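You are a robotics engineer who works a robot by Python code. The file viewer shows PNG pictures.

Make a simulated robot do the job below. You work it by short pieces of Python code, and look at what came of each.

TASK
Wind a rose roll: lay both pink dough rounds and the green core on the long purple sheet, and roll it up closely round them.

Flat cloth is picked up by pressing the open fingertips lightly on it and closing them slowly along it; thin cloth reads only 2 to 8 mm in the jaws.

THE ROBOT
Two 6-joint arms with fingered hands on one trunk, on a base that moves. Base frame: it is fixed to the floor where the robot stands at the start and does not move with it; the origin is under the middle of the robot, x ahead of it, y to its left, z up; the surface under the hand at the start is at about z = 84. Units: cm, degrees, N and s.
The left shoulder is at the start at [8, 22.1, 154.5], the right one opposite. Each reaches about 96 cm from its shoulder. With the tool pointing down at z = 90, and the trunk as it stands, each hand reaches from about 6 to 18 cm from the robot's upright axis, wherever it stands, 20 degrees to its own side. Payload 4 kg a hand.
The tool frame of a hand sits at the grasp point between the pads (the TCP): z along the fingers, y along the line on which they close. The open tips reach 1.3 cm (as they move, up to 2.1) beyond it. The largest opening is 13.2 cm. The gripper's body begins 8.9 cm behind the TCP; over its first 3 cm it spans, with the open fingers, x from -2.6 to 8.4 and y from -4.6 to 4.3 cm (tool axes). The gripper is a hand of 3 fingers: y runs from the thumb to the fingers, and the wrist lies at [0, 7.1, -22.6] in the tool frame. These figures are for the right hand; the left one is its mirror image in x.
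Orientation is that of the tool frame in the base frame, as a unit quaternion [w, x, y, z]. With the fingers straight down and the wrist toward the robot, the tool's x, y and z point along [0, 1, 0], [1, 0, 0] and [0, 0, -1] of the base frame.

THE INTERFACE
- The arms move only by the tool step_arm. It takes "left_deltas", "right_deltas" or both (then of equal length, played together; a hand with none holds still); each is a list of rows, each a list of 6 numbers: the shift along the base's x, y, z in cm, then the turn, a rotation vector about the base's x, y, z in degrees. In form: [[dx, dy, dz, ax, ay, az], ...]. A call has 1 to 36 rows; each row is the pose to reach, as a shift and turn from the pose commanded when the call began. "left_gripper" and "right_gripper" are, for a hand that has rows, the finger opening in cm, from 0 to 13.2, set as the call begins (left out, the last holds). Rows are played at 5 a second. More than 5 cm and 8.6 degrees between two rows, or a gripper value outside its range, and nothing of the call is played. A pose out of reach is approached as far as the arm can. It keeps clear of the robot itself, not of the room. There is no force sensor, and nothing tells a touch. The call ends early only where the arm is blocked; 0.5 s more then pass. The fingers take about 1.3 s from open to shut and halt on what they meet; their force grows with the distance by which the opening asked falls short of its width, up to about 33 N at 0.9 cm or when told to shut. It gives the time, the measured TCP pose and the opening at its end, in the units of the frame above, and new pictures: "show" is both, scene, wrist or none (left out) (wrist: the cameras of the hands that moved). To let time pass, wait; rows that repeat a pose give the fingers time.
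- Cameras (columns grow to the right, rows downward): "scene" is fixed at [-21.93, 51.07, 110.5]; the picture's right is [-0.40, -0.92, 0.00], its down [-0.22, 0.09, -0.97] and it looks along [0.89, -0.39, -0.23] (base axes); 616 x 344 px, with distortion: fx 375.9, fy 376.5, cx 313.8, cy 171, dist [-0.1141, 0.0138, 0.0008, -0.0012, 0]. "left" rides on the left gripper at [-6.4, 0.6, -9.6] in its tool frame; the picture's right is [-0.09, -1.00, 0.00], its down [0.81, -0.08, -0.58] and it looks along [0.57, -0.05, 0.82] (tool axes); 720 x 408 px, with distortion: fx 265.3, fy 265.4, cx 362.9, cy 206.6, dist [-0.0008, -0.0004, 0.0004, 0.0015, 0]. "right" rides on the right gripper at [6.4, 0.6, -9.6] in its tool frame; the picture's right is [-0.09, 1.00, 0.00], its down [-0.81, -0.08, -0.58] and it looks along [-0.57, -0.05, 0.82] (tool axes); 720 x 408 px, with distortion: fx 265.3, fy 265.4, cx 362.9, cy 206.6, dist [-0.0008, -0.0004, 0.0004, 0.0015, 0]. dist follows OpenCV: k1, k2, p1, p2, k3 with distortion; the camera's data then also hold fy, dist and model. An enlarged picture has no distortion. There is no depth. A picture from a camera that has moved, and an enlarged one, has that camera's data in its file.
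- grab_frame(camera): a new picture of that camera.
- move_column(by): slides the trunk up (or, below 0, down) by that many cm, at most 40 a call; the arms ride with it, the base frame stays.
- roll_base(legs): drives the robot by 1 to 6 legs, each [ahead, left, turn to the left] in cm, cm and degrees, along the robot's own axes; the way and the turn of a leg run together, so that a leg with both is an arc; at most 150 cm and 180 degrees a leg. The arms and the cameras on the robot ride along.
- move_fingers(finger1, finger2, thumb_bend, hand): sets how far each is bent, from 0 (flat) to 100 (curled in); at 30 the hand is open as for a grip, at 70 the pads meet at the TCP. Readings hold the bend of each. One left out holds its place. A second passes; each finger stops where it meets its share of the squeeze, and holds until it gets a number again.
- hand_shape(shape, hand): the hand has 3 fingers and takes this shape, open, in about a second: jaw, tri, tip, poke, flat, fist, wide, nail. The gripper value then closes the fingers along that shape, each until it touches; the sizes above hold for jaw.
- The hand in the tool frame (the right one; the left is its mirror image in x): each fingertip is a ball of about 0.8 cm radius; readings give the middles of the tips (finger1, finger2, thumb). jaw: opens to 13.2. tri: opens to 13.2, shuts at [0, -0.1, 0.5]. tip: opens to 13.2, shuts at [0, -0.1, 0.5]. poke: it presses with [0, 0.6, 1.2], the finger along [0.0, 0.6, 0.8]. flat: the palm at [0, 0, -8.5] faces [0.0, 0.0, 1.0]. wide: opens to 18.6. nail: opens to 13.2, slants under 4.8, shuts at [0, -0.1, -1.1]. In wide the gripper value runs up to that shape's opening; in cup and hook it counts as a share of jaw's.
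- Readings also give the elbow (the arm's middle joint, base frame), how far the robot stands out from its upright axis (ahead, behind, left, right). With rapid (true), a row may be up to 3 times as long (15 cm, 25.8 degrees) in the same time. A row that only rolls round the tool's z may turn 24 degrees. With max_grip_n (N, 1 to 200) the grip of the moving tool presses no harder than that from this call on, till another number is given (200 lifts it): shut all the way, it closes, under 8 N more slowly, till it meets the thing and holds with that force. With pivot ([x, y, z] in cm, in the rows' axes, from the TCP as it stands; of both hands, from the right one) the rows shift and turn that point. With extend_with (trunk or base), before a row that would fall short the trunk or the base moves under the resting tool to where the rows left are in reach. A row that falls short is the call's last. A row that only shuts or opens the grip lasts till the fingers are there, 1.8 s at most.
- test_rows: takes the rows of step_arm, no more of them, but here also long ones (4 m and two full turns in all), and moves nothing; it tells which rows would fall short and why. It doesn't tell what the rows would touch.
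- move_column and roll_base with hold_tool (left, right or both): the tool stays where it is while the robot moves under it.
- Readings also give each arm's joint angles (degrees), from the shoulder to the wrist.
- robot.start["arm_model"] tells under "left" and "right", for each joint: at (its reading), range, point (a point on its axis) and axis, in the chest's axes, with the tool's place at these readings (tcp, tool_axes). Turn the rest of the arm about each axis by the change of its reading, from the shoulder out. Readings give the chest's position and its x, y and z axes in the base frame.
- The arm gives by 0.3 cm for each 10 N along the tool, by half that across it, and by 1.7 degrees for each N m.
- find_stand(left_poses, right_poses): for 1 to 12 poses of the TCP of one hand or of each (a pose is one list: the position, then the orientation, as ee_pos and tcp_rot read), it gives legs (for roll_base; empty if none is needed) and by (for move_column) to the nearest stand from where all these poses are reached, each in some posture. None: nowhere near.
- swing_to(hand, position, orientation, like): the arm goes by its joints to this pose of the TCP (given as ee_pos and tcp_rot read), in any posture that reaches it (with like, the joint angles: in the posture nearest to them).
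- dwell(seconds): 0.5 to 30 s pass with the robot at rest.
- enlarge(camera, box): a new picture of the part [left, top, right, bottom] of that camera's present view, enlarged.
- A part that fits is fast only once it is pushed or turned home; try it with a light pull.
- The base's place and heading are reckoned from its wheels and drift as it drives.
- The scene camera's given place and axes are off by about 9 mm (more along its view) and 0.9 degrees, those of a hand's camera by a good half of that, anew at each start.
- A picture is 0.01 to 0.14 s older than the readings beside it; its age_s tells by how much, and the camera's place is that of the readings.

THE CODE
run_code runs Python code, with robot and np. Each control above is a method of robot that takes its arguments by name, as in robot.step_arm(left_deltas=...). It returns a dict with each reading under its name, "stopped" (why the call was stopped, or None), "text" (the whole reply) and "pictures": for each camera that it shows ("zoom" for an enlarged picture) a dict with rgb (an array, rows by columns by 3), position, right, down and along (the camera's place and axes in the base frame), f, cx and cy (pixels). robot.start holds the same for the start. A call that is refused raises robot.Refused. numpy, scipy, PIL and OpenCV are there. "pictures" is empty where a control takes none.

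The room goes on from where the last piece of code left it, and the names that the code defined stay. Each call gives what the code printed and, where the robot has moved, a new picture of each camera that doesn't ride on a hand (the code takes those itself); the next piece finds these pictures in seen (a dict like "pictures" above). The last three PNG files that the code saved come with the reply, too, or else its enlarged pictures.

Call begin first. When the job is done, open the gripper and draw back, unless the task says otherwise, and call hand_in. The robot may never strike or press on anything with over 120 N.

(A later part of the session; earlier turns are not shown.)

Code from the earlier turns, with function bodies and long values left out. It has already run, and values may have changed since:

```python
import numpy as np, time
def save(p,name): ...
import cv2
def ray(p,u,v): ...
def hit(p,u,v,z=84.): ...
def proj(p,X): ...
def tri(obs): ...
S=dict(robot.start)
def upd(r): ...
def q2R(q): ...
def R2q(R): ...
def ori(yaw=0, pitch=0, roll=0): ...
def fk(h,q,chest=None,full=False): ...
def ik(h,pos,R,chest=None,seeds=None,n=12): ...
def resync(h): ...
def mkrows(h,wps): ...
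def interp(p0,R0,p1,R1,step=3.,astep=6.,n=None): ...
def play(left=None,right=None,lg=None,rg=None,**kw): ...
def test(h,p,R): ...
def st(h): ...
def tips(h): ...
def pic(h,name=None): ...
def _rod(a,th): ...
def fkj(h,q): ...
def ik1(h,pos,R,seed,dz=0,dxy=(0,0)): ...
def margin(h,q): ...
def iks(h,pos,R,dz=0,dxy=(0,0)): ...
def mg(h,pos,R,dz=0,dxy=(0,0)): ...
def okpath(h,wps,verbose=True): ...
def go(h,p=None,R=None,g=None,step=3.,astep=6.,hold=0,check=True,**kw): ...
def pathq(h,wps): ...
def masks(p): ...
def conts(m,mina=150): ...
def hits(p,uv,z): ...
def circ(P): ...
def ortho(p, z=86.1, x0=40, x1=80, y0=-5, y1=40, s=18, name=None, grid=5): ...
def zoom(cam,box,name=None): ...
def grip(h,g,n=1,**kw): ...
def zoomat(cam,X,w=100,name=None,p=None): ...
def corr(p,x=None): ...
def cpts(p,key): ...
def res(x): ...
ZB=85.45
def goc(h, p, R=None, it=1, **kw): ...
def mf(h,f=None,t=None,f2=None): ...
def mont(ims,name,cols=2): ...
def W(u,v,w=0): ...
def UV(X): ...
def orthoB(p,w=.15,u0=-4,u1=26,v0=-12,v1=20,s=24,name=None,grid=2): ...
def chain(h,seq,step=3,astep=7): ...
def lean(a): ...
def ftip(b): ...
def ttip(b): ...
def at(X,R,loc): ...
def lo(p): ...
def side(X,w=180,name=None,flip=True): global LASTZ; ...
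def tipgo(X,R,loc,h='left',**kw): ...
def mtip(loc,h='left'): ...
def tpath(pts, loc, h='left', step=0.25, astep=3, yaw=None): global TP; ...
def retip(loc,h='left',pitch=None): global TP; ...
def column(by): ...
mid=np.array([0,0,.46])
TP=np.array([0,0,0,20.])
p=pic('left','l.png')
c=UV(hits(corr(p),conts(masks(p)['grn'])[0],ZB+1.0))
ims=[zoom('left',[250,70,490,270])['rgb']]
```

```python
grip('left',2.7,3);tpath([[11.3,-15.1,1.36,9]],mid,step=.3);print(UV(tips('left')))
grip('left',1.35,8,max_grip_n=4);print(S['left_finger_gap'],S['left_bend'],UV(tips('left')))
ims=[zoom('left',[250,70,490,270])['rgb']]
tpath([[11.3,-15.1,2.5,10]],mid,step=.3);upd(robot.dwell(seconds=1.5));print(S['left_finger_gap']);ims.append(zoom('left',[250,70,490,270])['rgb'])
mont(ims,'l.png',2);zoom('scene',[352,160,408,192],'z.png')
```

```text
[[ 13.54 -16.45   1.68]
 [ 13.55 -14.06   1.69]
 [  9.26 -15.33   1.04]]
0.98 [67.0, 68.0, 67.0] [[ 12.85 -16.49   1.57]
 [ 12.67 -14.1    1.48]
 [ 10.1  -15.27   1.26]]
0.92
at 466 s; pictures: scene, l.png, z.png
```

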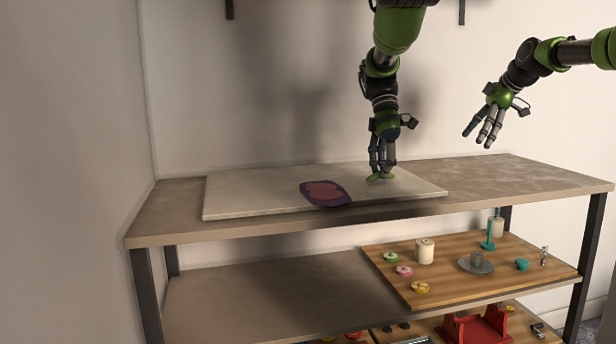

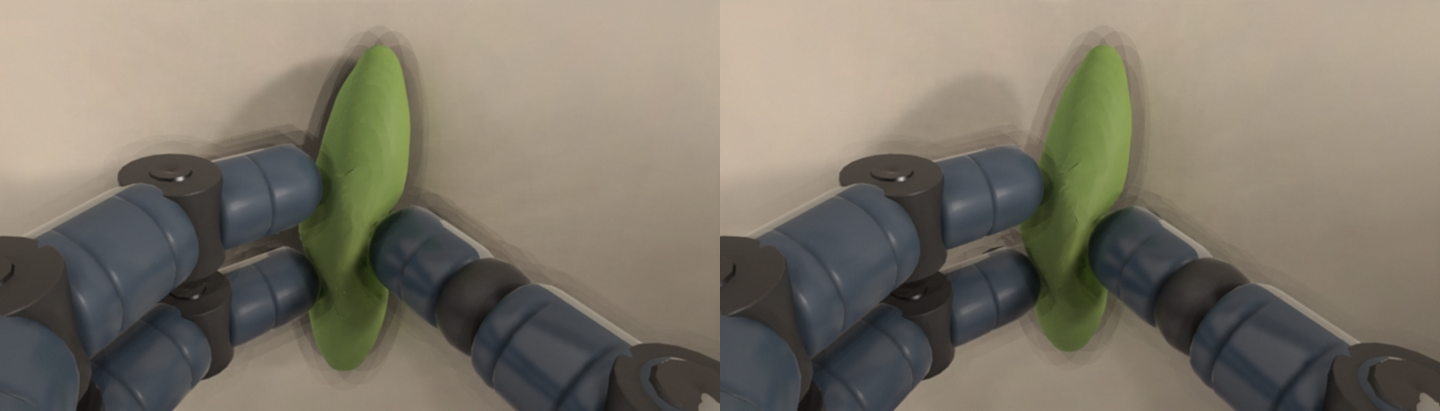

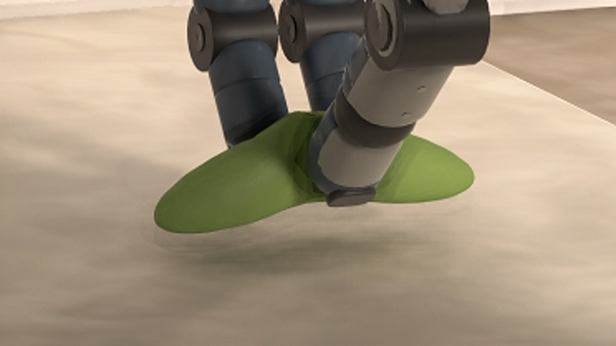

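```python
tpath([[10,-12,3.2,11],[3.25,.85,3.2,11]],mid,step=1.2);print(S['left_finger_gap'],mtip(mid))
tpath([[3.25,.85,1.8,10]],mid,step=.35);print(S['left_finger_gap'],mtip(mid),UV(tips('left')))
ims=[zoom('left',[250,70,490,270])['rgb']]
grip('left',1.8,2);grip('left',2.5,2)
tpath([[3.25,.85,2.1,10]],mid,step=.35);grip('left',3.4,2);ims.append(zoom('left',[250,70,490,270])['rgb'])
tpath([[3.25,.85,5,17]],mid,step=.6);grip('left',9,2,max_grip_n=200)
mont(ims,'l.png',2);zoom('scene',[290,170,370,215],'z.png')
tpath([[5,-1,9,26]],mid,step=1.2);p=pic('left');orthoB(corr(p),1.2,u0=-3,u1=19,v0=-8,v1=8,s=32,name='o.png',grid=1)
```

```text
0.92 [3.22 0.55 3.31]
0.92 [3.2  0.69 1.94] [[ 4.54 -0.49  2.16]
 [ 4.37  1.91  2.08]
 [ 1.8   0.74  1.82]]
at 479 s; pictures: scene, l.png, z.png, o.png
```

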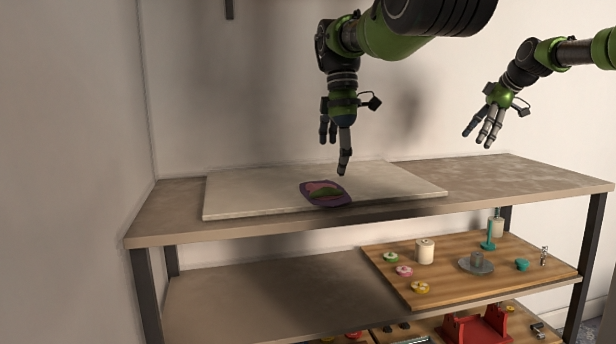

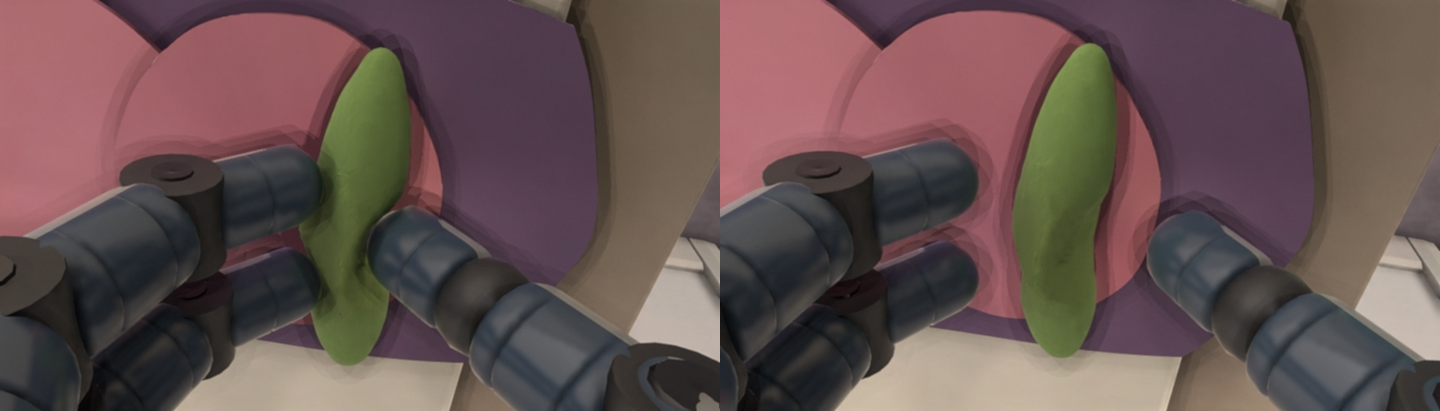

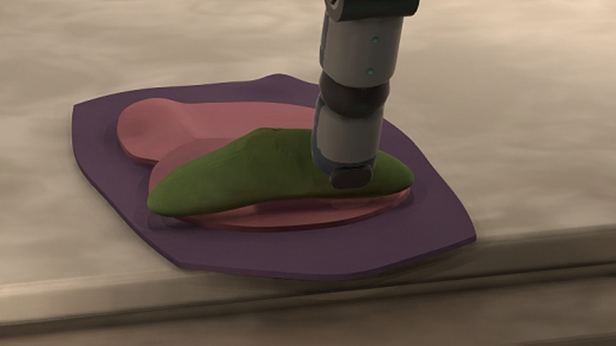

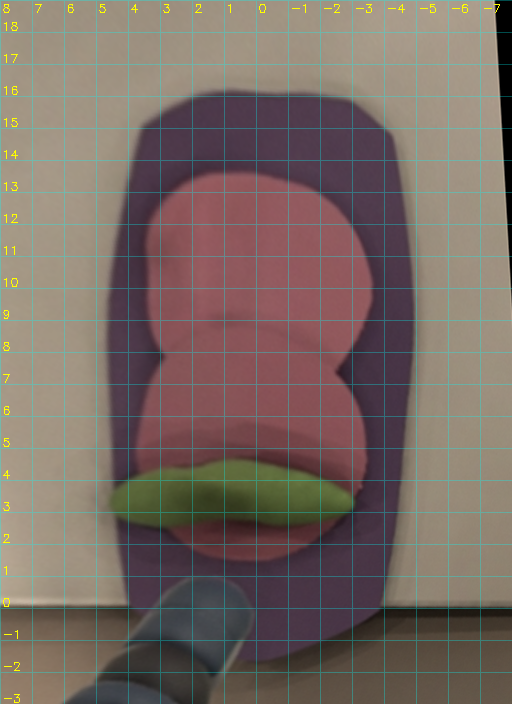

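```python
go('right',W(6,-24,7),ori(165,0,-38));go('right',W(2.5,-16,4),ori(168,0,-44));st('right')
mf('left',28,31);tl=ttip(31);retip(tl);vv=.85
tpath([[-3.1,vv,3.5,20]],tl,step=1.2);tpath([[-3.1,vv,.3,19]],tl,step=.6)
for w in (-.3,-.5,-.58):
    tpath([[-3.1,vv,w,19]],tl);print(w,mtip(tl),UV(tips('left')),S['left_bend'])
side(W(2.5,0,1.5),200,'r.png');zoom('left',[380,70,660,290],'l.png')
```

```text
right pos [43.45  0.84 89.72] err [-0.38 -0.22  0.27] rot err [0.12 0.3  0.39] gap 13.18 bend [30.0, 30.0, 30.0] q [-19.5, -12.6, 0.0, 84.3, 25.1, -17.1, -152.4]
-0.3 [-3.    0.61 -0.26] [[11.15 -0.63  4.64]
 [11.07  1.74  4.72]
 [-3.01  0.49 -0.28]] [28.0, 28.0, 31.0]
-0.5 [-2.97  0.7  -0.57] [[11.17 -0.54  4.33]
 [11.09  1.83  4.41]
 [-2.99  0.58 -0.59]] [28.0, 28.0, 31.0]
-0.58 [-2.98  0.69 -0.58] [[11.16 -0.55  4.32]
 [11.09  1.82  4.4 ]
 [-3.    0.57 -0.6 ]] [28.0, 28.0, 31.0]
at 488 s; pictures: scene, r.png, l.png
```

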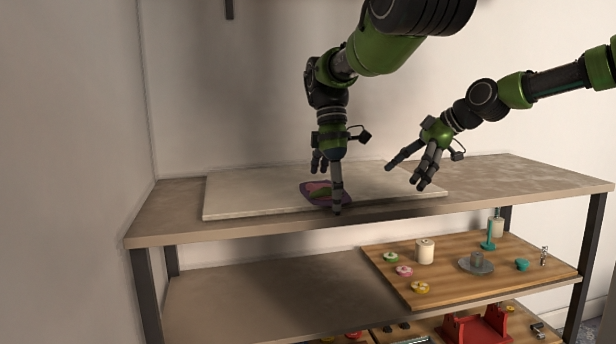

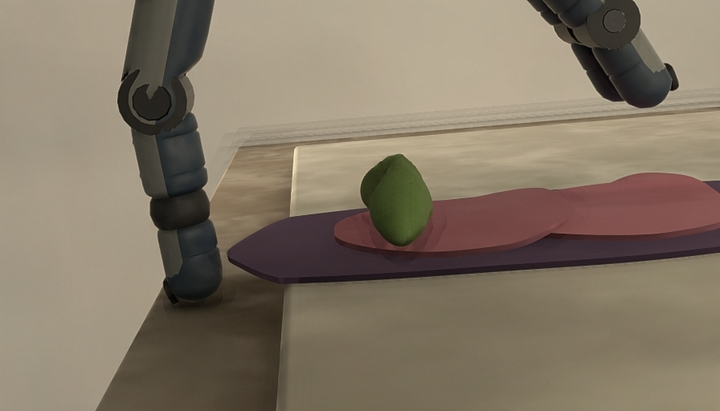

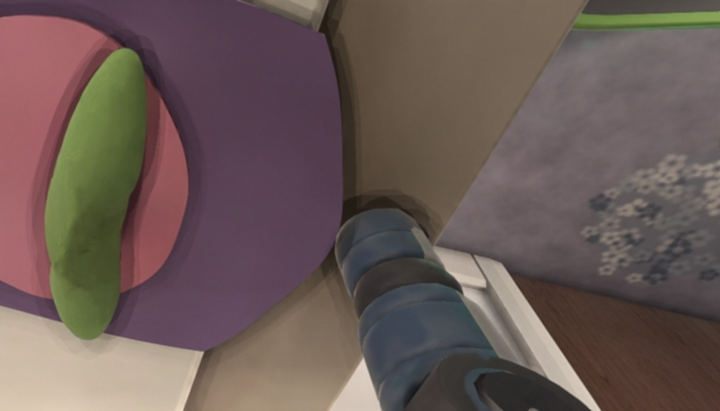

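```python
ims=[]
for q in ([-2.85,vv,-.52,30],[-2.6,vv,-.42,43],[-2.3,vv,-.32,55],[-1.65,vv,-.25,55]):
    tpath([q],tl,astep=2.5);print(mtip(tl));ims.append(side(W(1,0,1),150))
mont(ims,'r.png',2)
```

```text
[-2.7   0.55 -0.38]
[-2.51  0.63 -0.63]
[-2.16  0.53 -0.34]
[-1.47  0.7  -0.3 ]
at 494 s; pictures: scene, r.png
```

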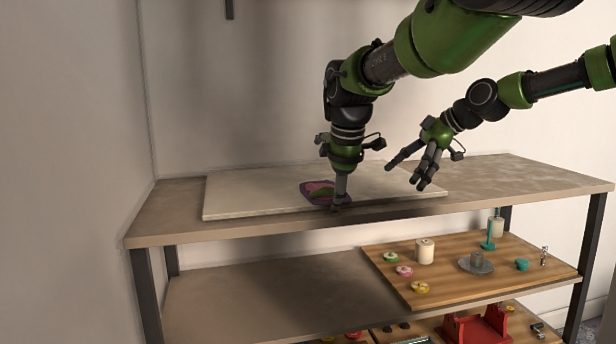

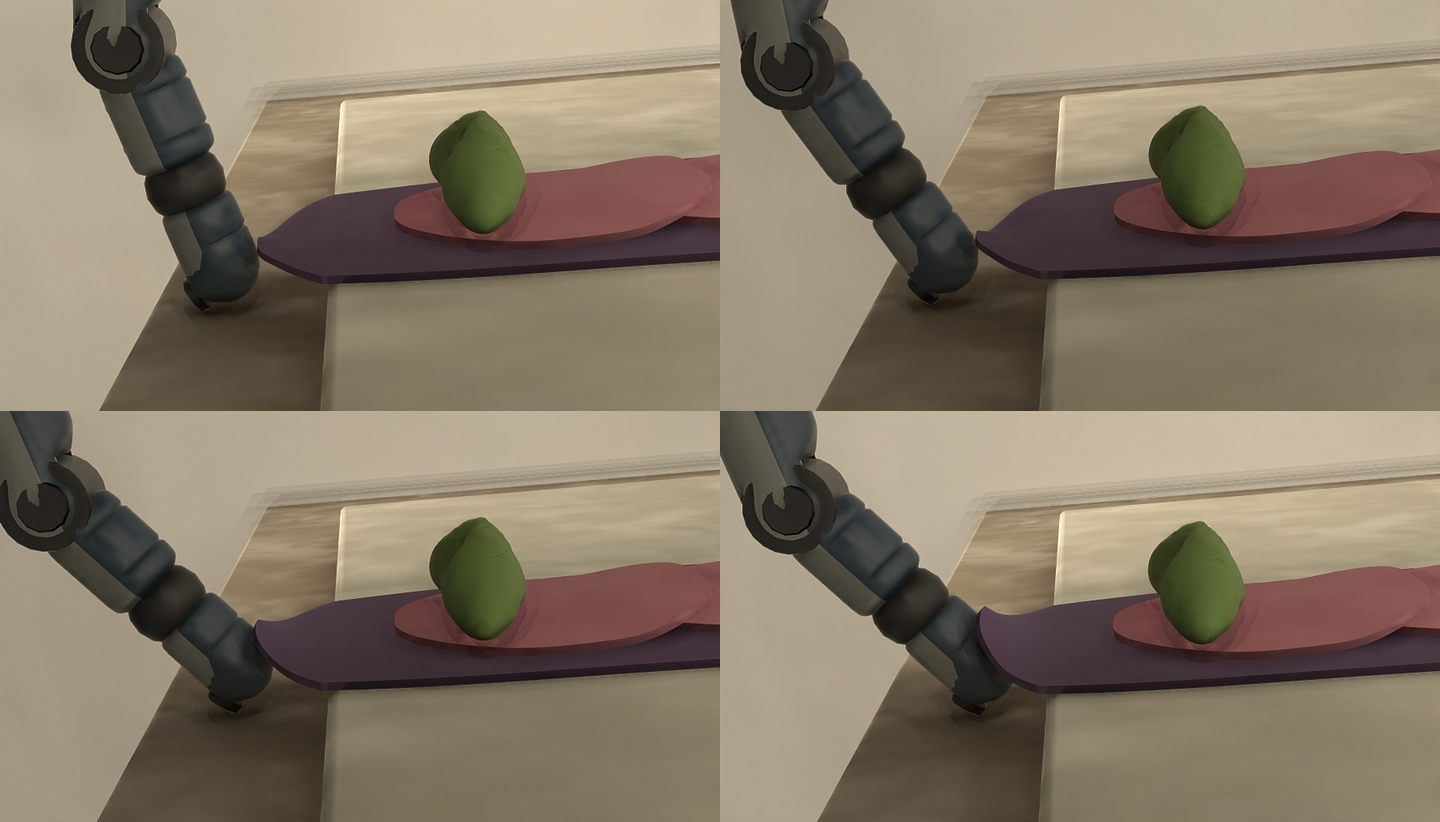

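```python
def curl(b0,b1,X1,pit1,db=3.2):
    n=int(np.ceil(abs(b1-b0)/db));T0=TP.copy();T1=np.r_[X1,pit1]
    for k in range(1,n+1):
        b=b0+(b1-b0)*k/n;tgt=T0+(T1-T0)*k/n
        mf('left',None,b);retip(ttip(b));tpath([tgt],ttip(b),step=.4)
vv=.85
curl(31,44,[-.6,vv,1.2],48);print(UV(tips('left'))[2]);ims=[side(W(2.5,0,2),170)]
curl(44,68,[-.1,vv,1.7],32);print(UV(tips('left'))[2]);ims.append(side(W(2.5,0,2),170))
mf('left',20,None)
curl(68,94,[.3,vv,2.1],20,db=4);print(UV(tips('left')),S['left_bend']);ims.append(side(W(2.5,0,2),170))
tl=ttip(94);mont(ims,'r.png',1);pic('left','l.png')
```

```text
[-0.73  0.59  1.31]
[-0.14  0.56  1.59]
[[ 6.85 -0.48  2.41]
 [ 6.83  1.98  2.59]
 [ 0.33  0.7   2.21]] [21.0, 20.0, 94.0]
at 529 s; pictures: scene, r.png, l.png
```

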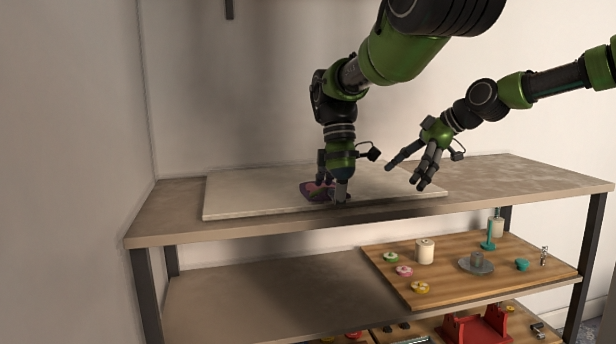

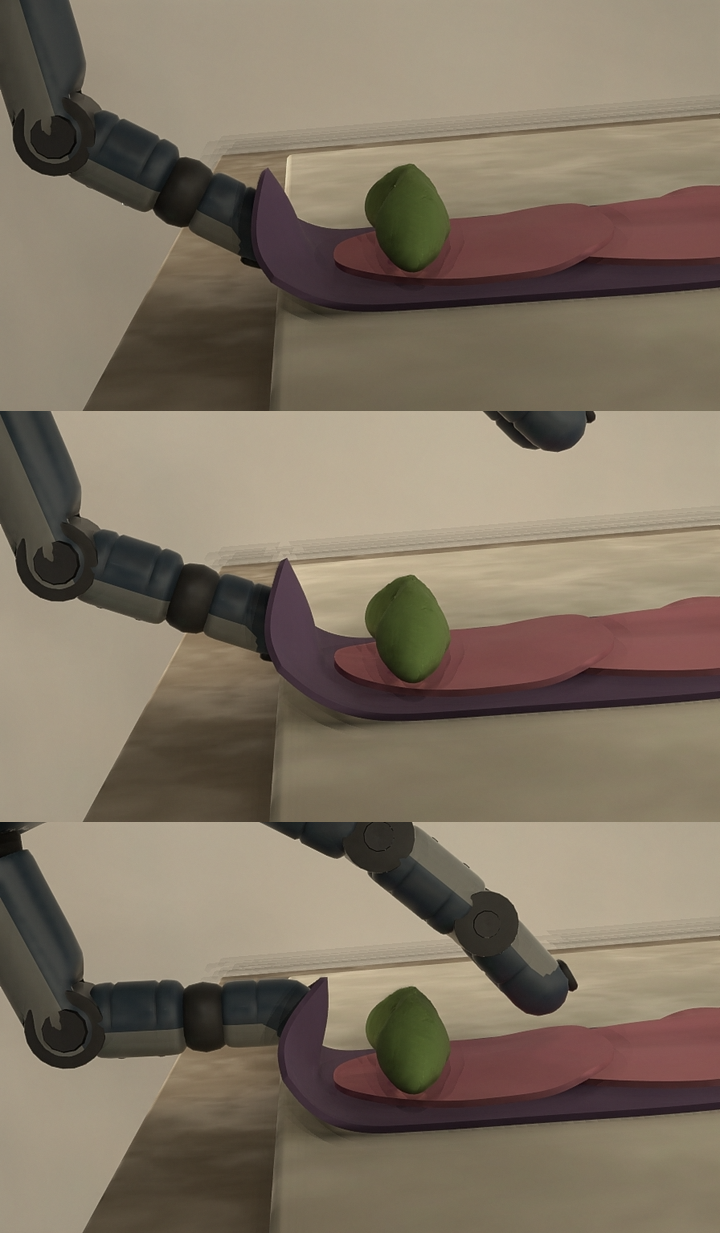

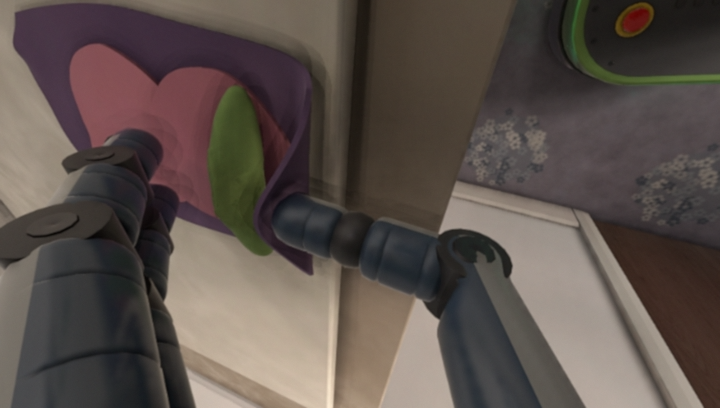

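```python
ims=[]
for q in ([.8,vv,2.35,20],[1.3,vv,2.7,20]):
    tpath([q],tl,step=.15);print(mtip(tl));ims.append(side(W(3,0,2),130))
mont(ims,'r.png',1);zoom('left',[190,70,430,290],'l.png');zoom('scene',[290,170,370,215],'z.png')
```

```text
[0.87 0.59 2.45]
[1.22 0.52 2.75]
at 532 s; pictures: scene, r.png, l.png, z.png
```

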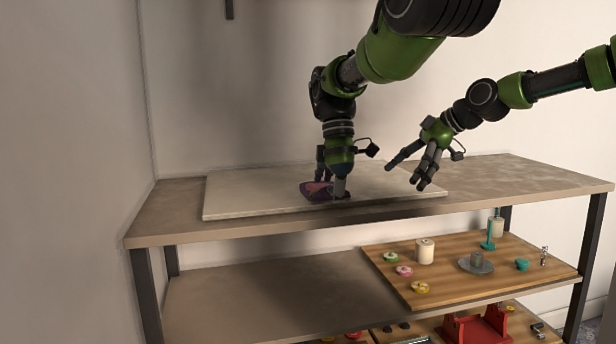

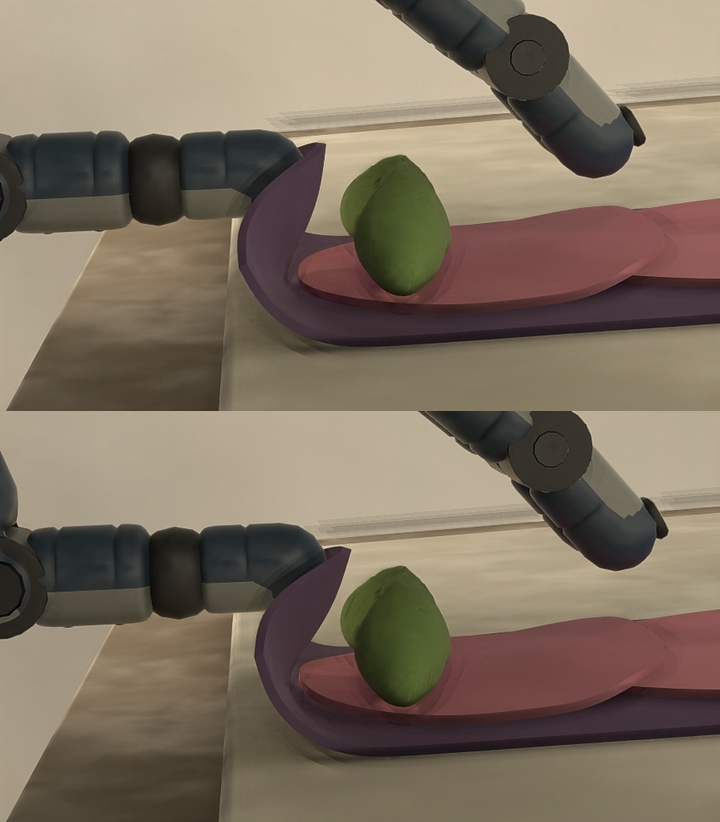

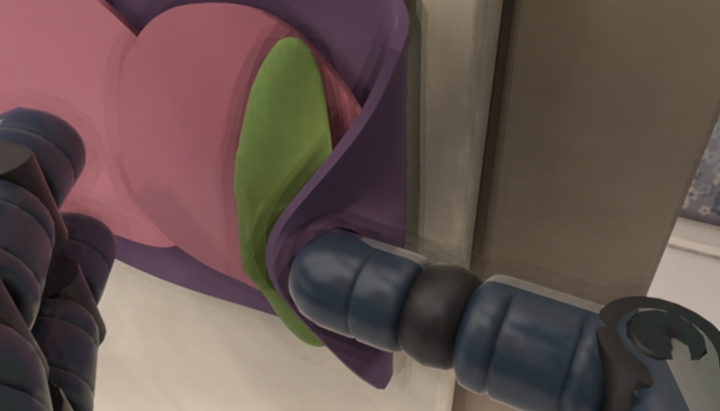

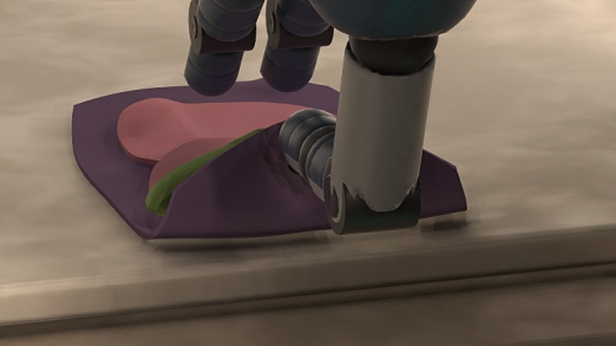

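```python
ims=[]
for q in ([1.9,vv,3.1,20],[2.6,vv,3.45,20],[3.3,vv,3.55,20]):
    tpath([q],tl,step=.15);print(mtip(tl));ims.append(side(W(3.5,0,2),130))
mont(ims,'r.png',1);zoom('left',[190,70,430,290],'l.png');zoom('scene',[290,170,370,215],'z.png')
```

```text
[1.94 0.58 3.  ]
[2.67 0.59 3.43]
[3.38 0.53 3.56]
at 536 s; pictures: scene, r.png, l.png, z.png
```

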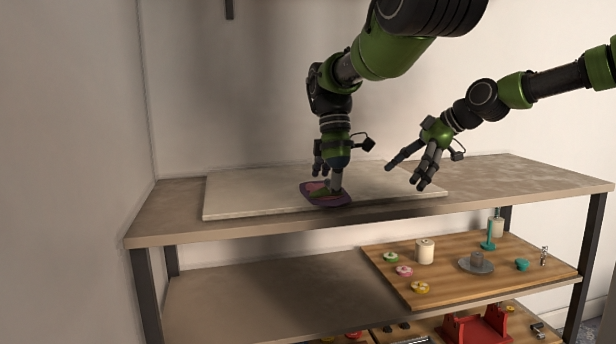

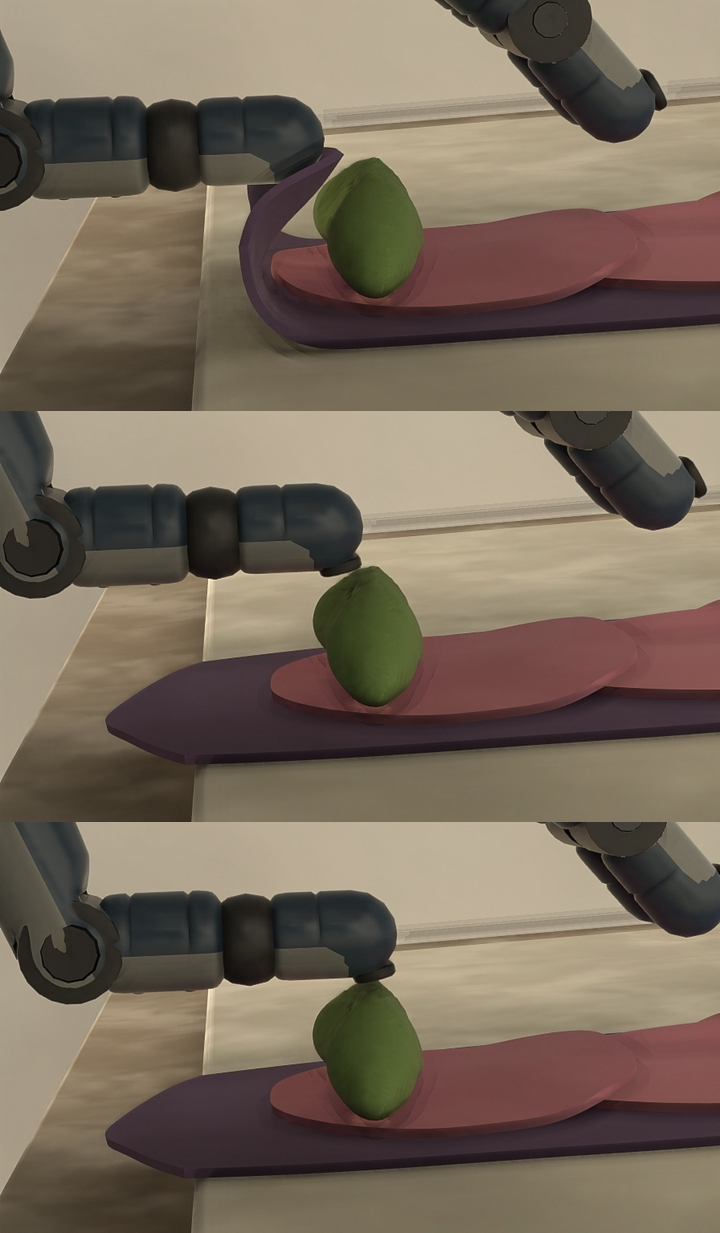

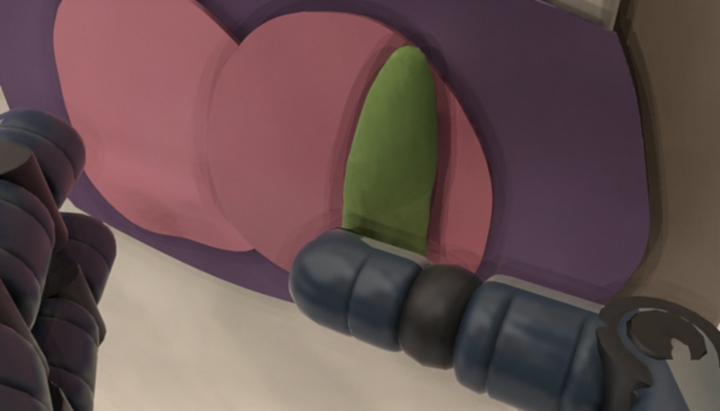

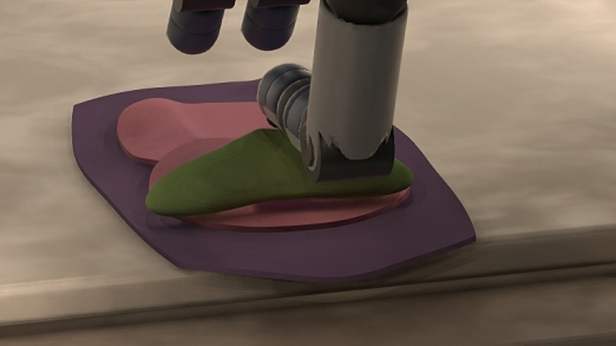

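```python
ims=[]
for q in ([3.7,vv,3.2,20],[4.7,vv,3.0,20],[5.7,vv,2.85,20],[6.7,vv,2.8,20]):
    tpath([q],tl,step=.2);print(mtip(tl));ims.append(side(W(4.5,0,2),150))
mont(ims,'r.png',2);zoom('left',[190,70,480,290],'l.png')
```

```text
[3.86 0.5  3.14]
[4.83 0.63 3.06]
[5.74 0.67 2.77]
[6.69 0.58 2.72]
at 542 s; pictures: scene, r.png, l.png
```

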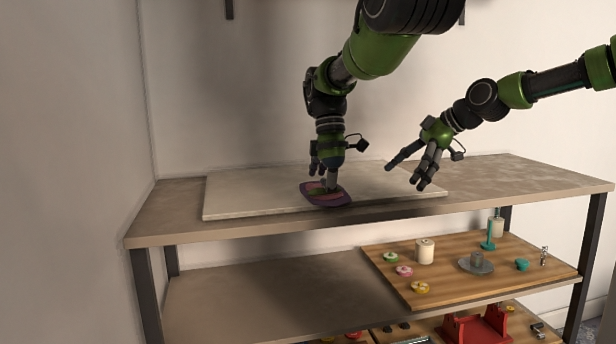

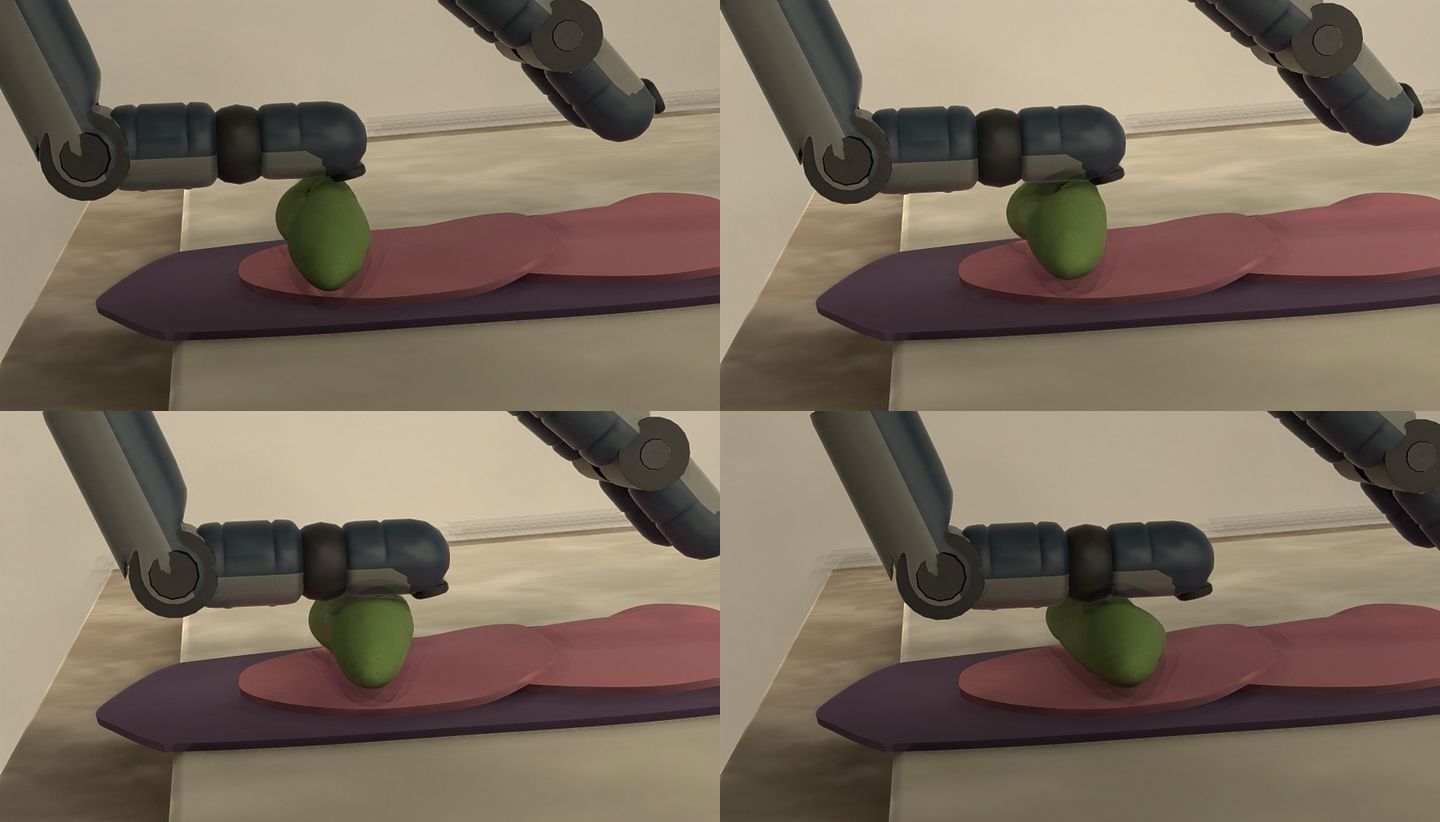

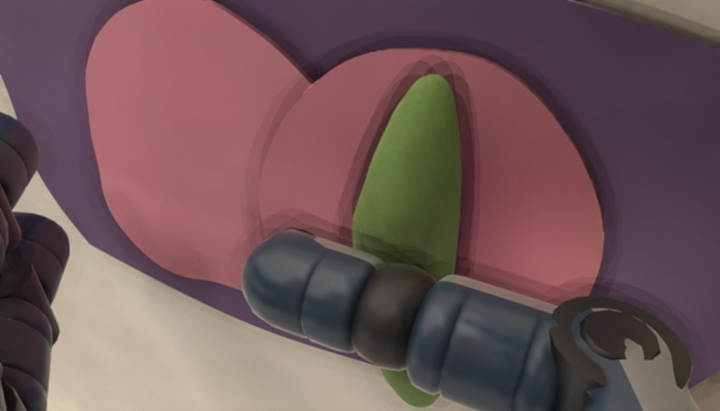

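```python
tpath([[7.4,vv,2.85,20]],tl,step=.2);tpath([[7.4,vv,4,20]],tl,step=.3);upd(robot.dwell(seconds=1))
side(W(4.5,0,2),170,'r.png')
tpath([[0,-1.5,8,26]],tl,step=1.2);mf('left',28,60);mf('left',28,31);tl=ttip(31);retip(tl)
p=pic('left');orthoB(corr(p),1.2,u0=-3,u1=19,v0=-8,v1=8,s=32,name='o.png',grid=1);zoom('scene',[290,170,370,215],'z.png');print(TP)
```

```text
[-7.57 -1.5   1.86 26.  ]
at 549 s; pictures: scene, r.png, o.png, z.png
```

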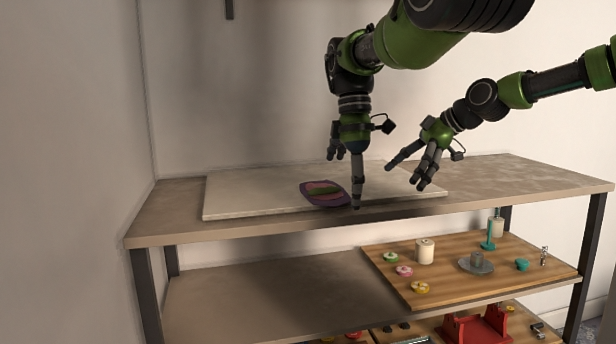

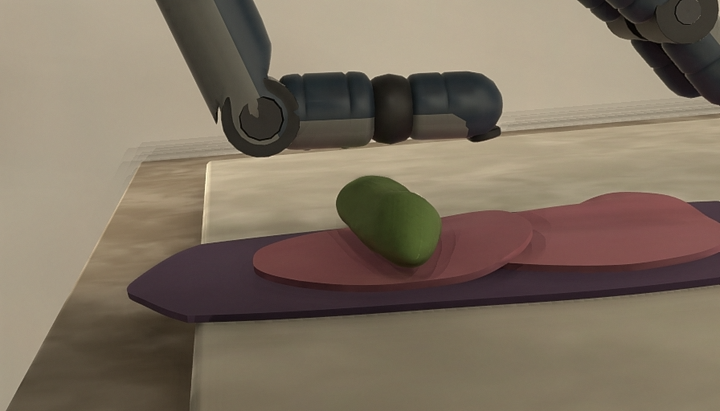

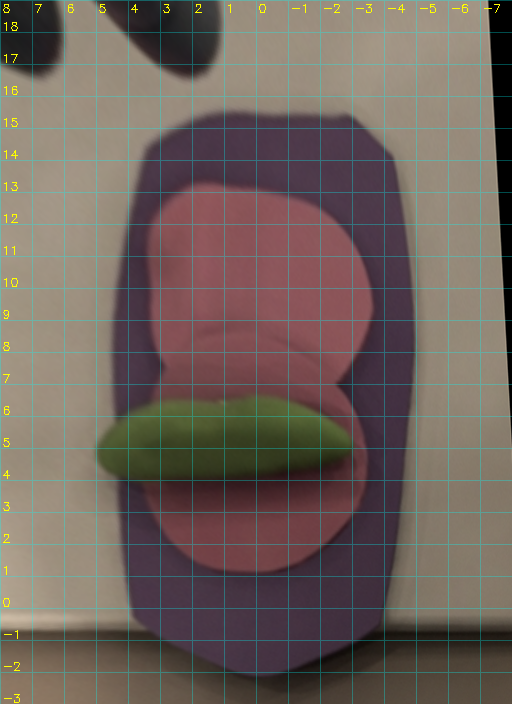

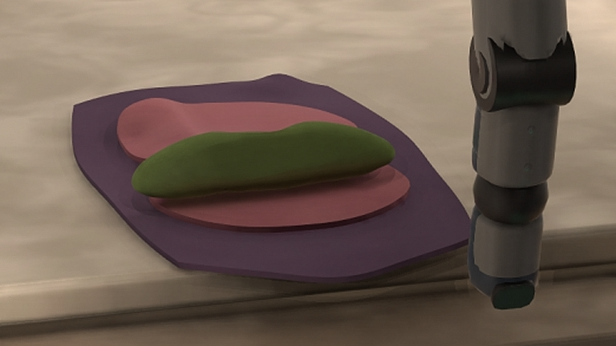

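```python
tpath([[-6,0,5,22],[4.9,6.9,5,19]],tl,step=1.5);tpath([[4.9,6.9,1.35,19]],tl,step=.6);print(mtip(tl))
ims=[zoom('scene',[285,170,365,215])['rgb']]
tpath([[4.9,5.55,1.35,19]],tl,step=.15);print(mtip(tl));ims.append(zoom('scene',[285,170,365,215])['rgb'])
tpath([[4.9,6.5,1.5,19],[4.9,6.5,5,19]],tl,step=.5);tpath([[-3.1,vv,4,20]],tl,step=1.3);ims.append(zoom('scene',[285,170,365,215])['rgb'])
mont(ims,'z.png',1);p=pic('left');orthoB(corr(p),1.2,u0=-3,u1=19,v0=-8,v1=8,s=32,name='o.png',grid=1)
```

```text
[5.01 6.71 1.42]
[4.85 5.45 1.25]
at 561 s; pictures: scene, z.png, o.png
```

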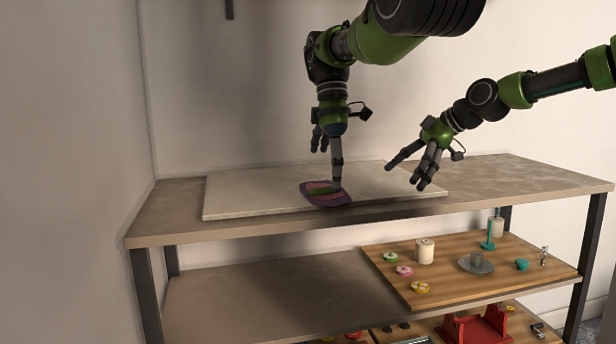

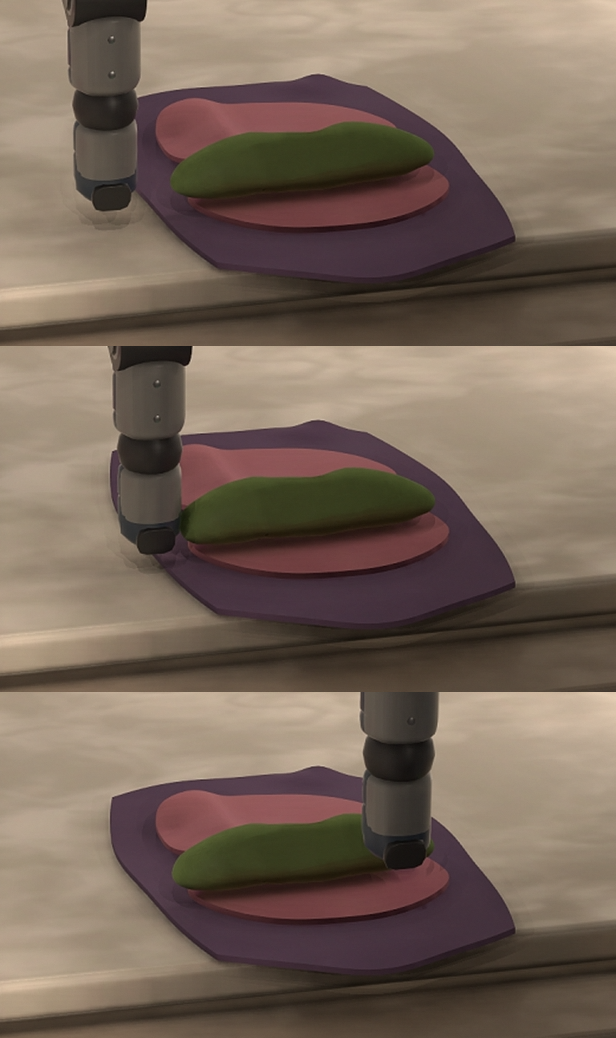

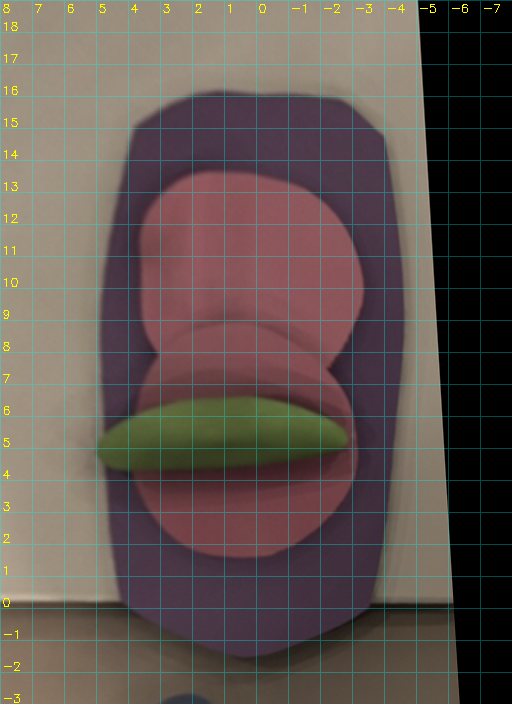

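```python
tpath([[4.95,6.5,5,19]],tl,step=1.5);tpath([[4.95,6.5,1.3,19]],tl,step=.6)
tpath([[4.95,5.5,1.3,19]],tl,step=.25);tpath([[4.95,4.8,1.3,19]],tl,step=.12);print(mtip(tl));ims=[zoom('scene',[285,170,365,215])['rgb']]
tpath([[4.95,6.2,1.45,19],[4.9,6.5,5,19]],tl,step=.5);ims.append(zoom('scene',[285,170,365,215])['rgb']);tpath([[-3.1,vv,4,20]],tl,step=1.3)
mont(ims,'z.png',1);p=pic('left');orthoB(corr(p),1.2,u0=-3,u1=19,v0=-8,v1=8,s=32,name='o.png',grid=1)
```

```text
[5.06 4.59 1.13]
at 572 s; pictures: scene, z.png, o.png
```

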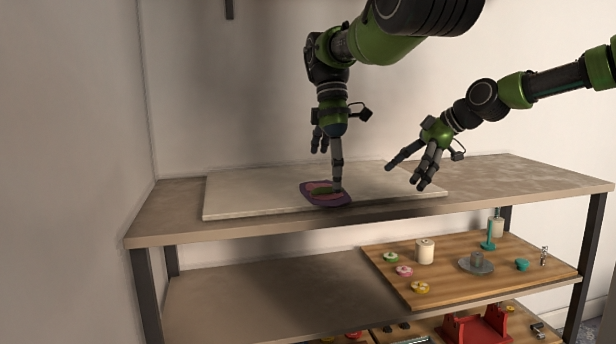

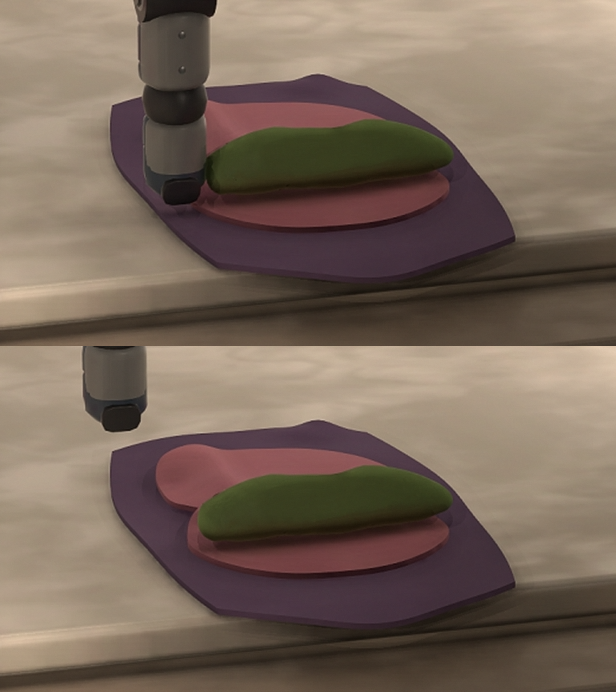

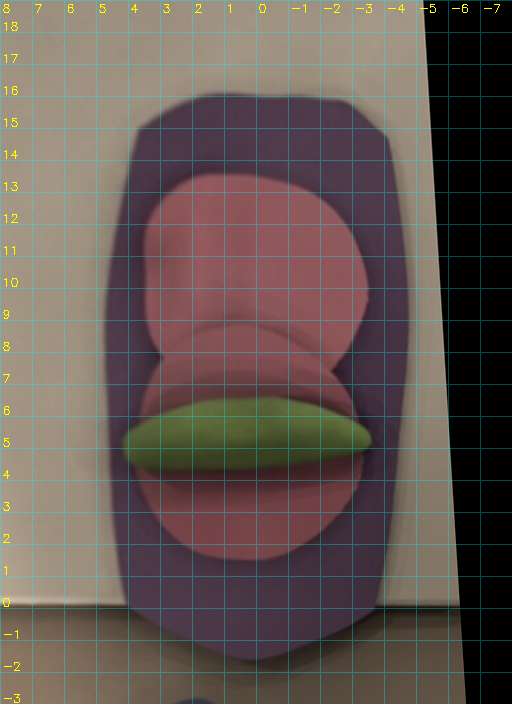

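```python
tpath([[-3.1,vv,.3,19]],tl,step=.6);tpath([[-3.1,vv,-.55,19]],tl);ims=[side(W(2,0,1.5),170)]
tpath([[-2.85,vv,-.52,30],[-2.6,vv,-.42,43],[-2.3,vv,-.32,55],[-1.6,vv,-.25,55]],tl,astep=2.5);print(mtip(tl));ims.append(side(W(2,0,1.5),170))
mont(ims,'r.png',1)
```

```text
[-1.5   0.7  -0.36]
at 580 s; pictures: scene, r.png
```

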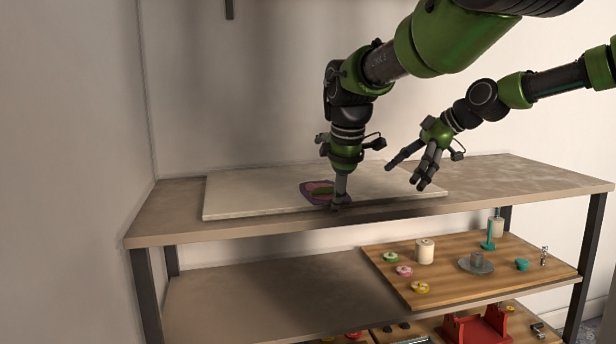

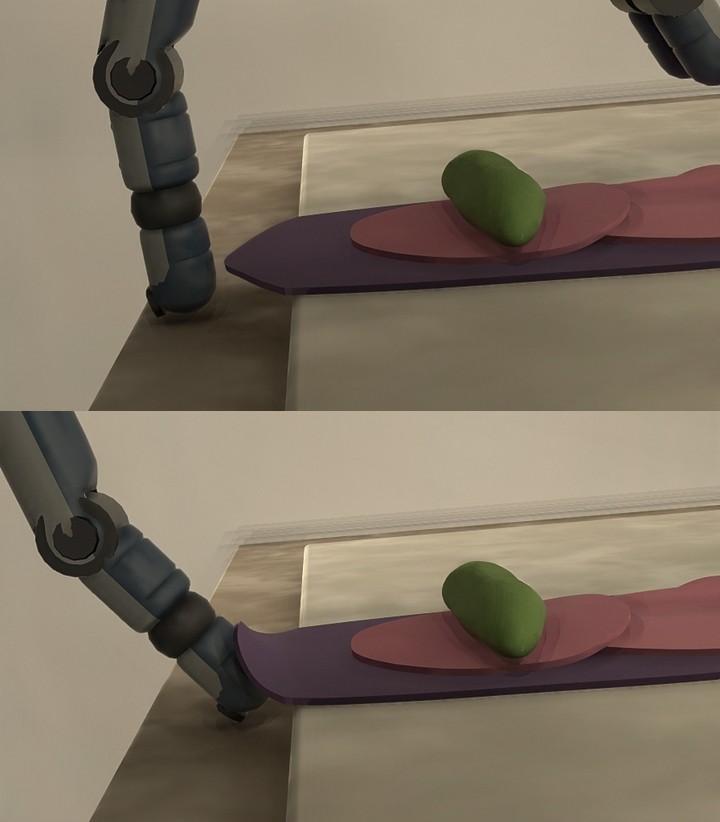

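```python
curl(31,44,[-.6,vv,1.2],48);curl(44,69,[-.25,vv,1.5],36);print(UV(tips('left'))[2]);ims=[side(W(2,0,2),150)]
for b in (50,62,68,71.5): mf('left',b,None)
mf('left',73,70);print(S['left_bend'],S['left_finger_gap'],S['left_fingertips'],UV(tips('left')))
tl=ttip(70);retip(tl);ims.append(side(W(2,0,2),150));mont(ims,'r.png',1);zoom('left',[230,70,490,290],'l.png')
```

```text
[-0.33  0.51  1.42]
[72.0, 72.0, 70.0] 0.38 [[-1.19, 0.42, 0.17], [1.21, 0.41, 0.2], [-0.05, -1.08, 0.48]] [[ 0.78 -0.66  2.58]
 [ 0.79  1.74  2.54]
 [-0.25  0.48  1.43]]
at 607 s; pictures: scene, r.png, l.png
```

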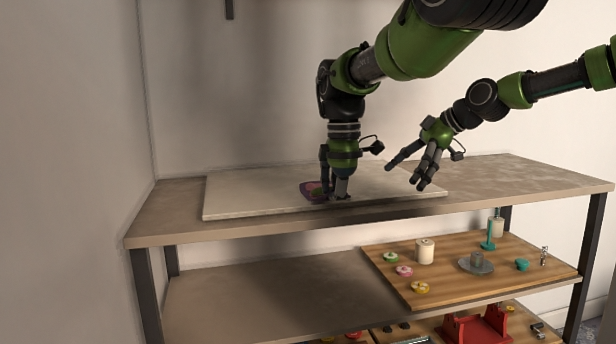

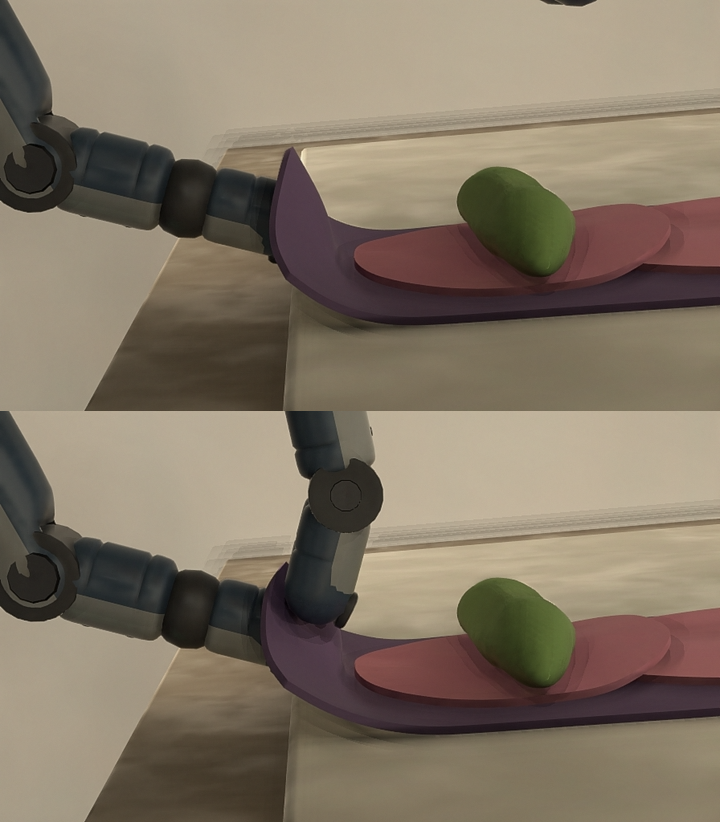

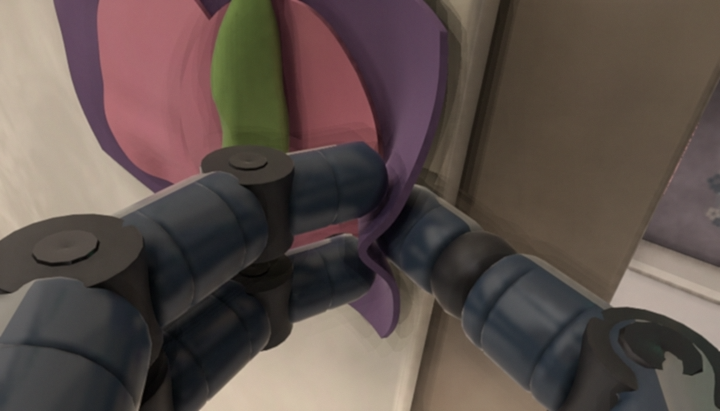

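```python
ims=[]
for q in ([.3,vv,2.9,33],[1.2,vv,4.0,30],[2.5,vv,4.7,26],[3.8,vv,4.8,22]):
    tpath([q],tl,step=.2);print(mtip(tl),S['left_finger_gap']);ims.append(side(W(4,0,2.5),170))
mont(ims,'r.png',2);zoom('left',[230,70,490,290],'l.png');zoom('scene',[285,165,375,215],'z.png')
```

```text
[0.44 0.49 2.99] 0.38
[1.3  0.66 4.05] 0.38
[2.45 0.63 4.7 ] 0.38
[3.85 0.69 4.92] 0.38
at 615 s; pictures: scene, r.png, l.png, z.png
```

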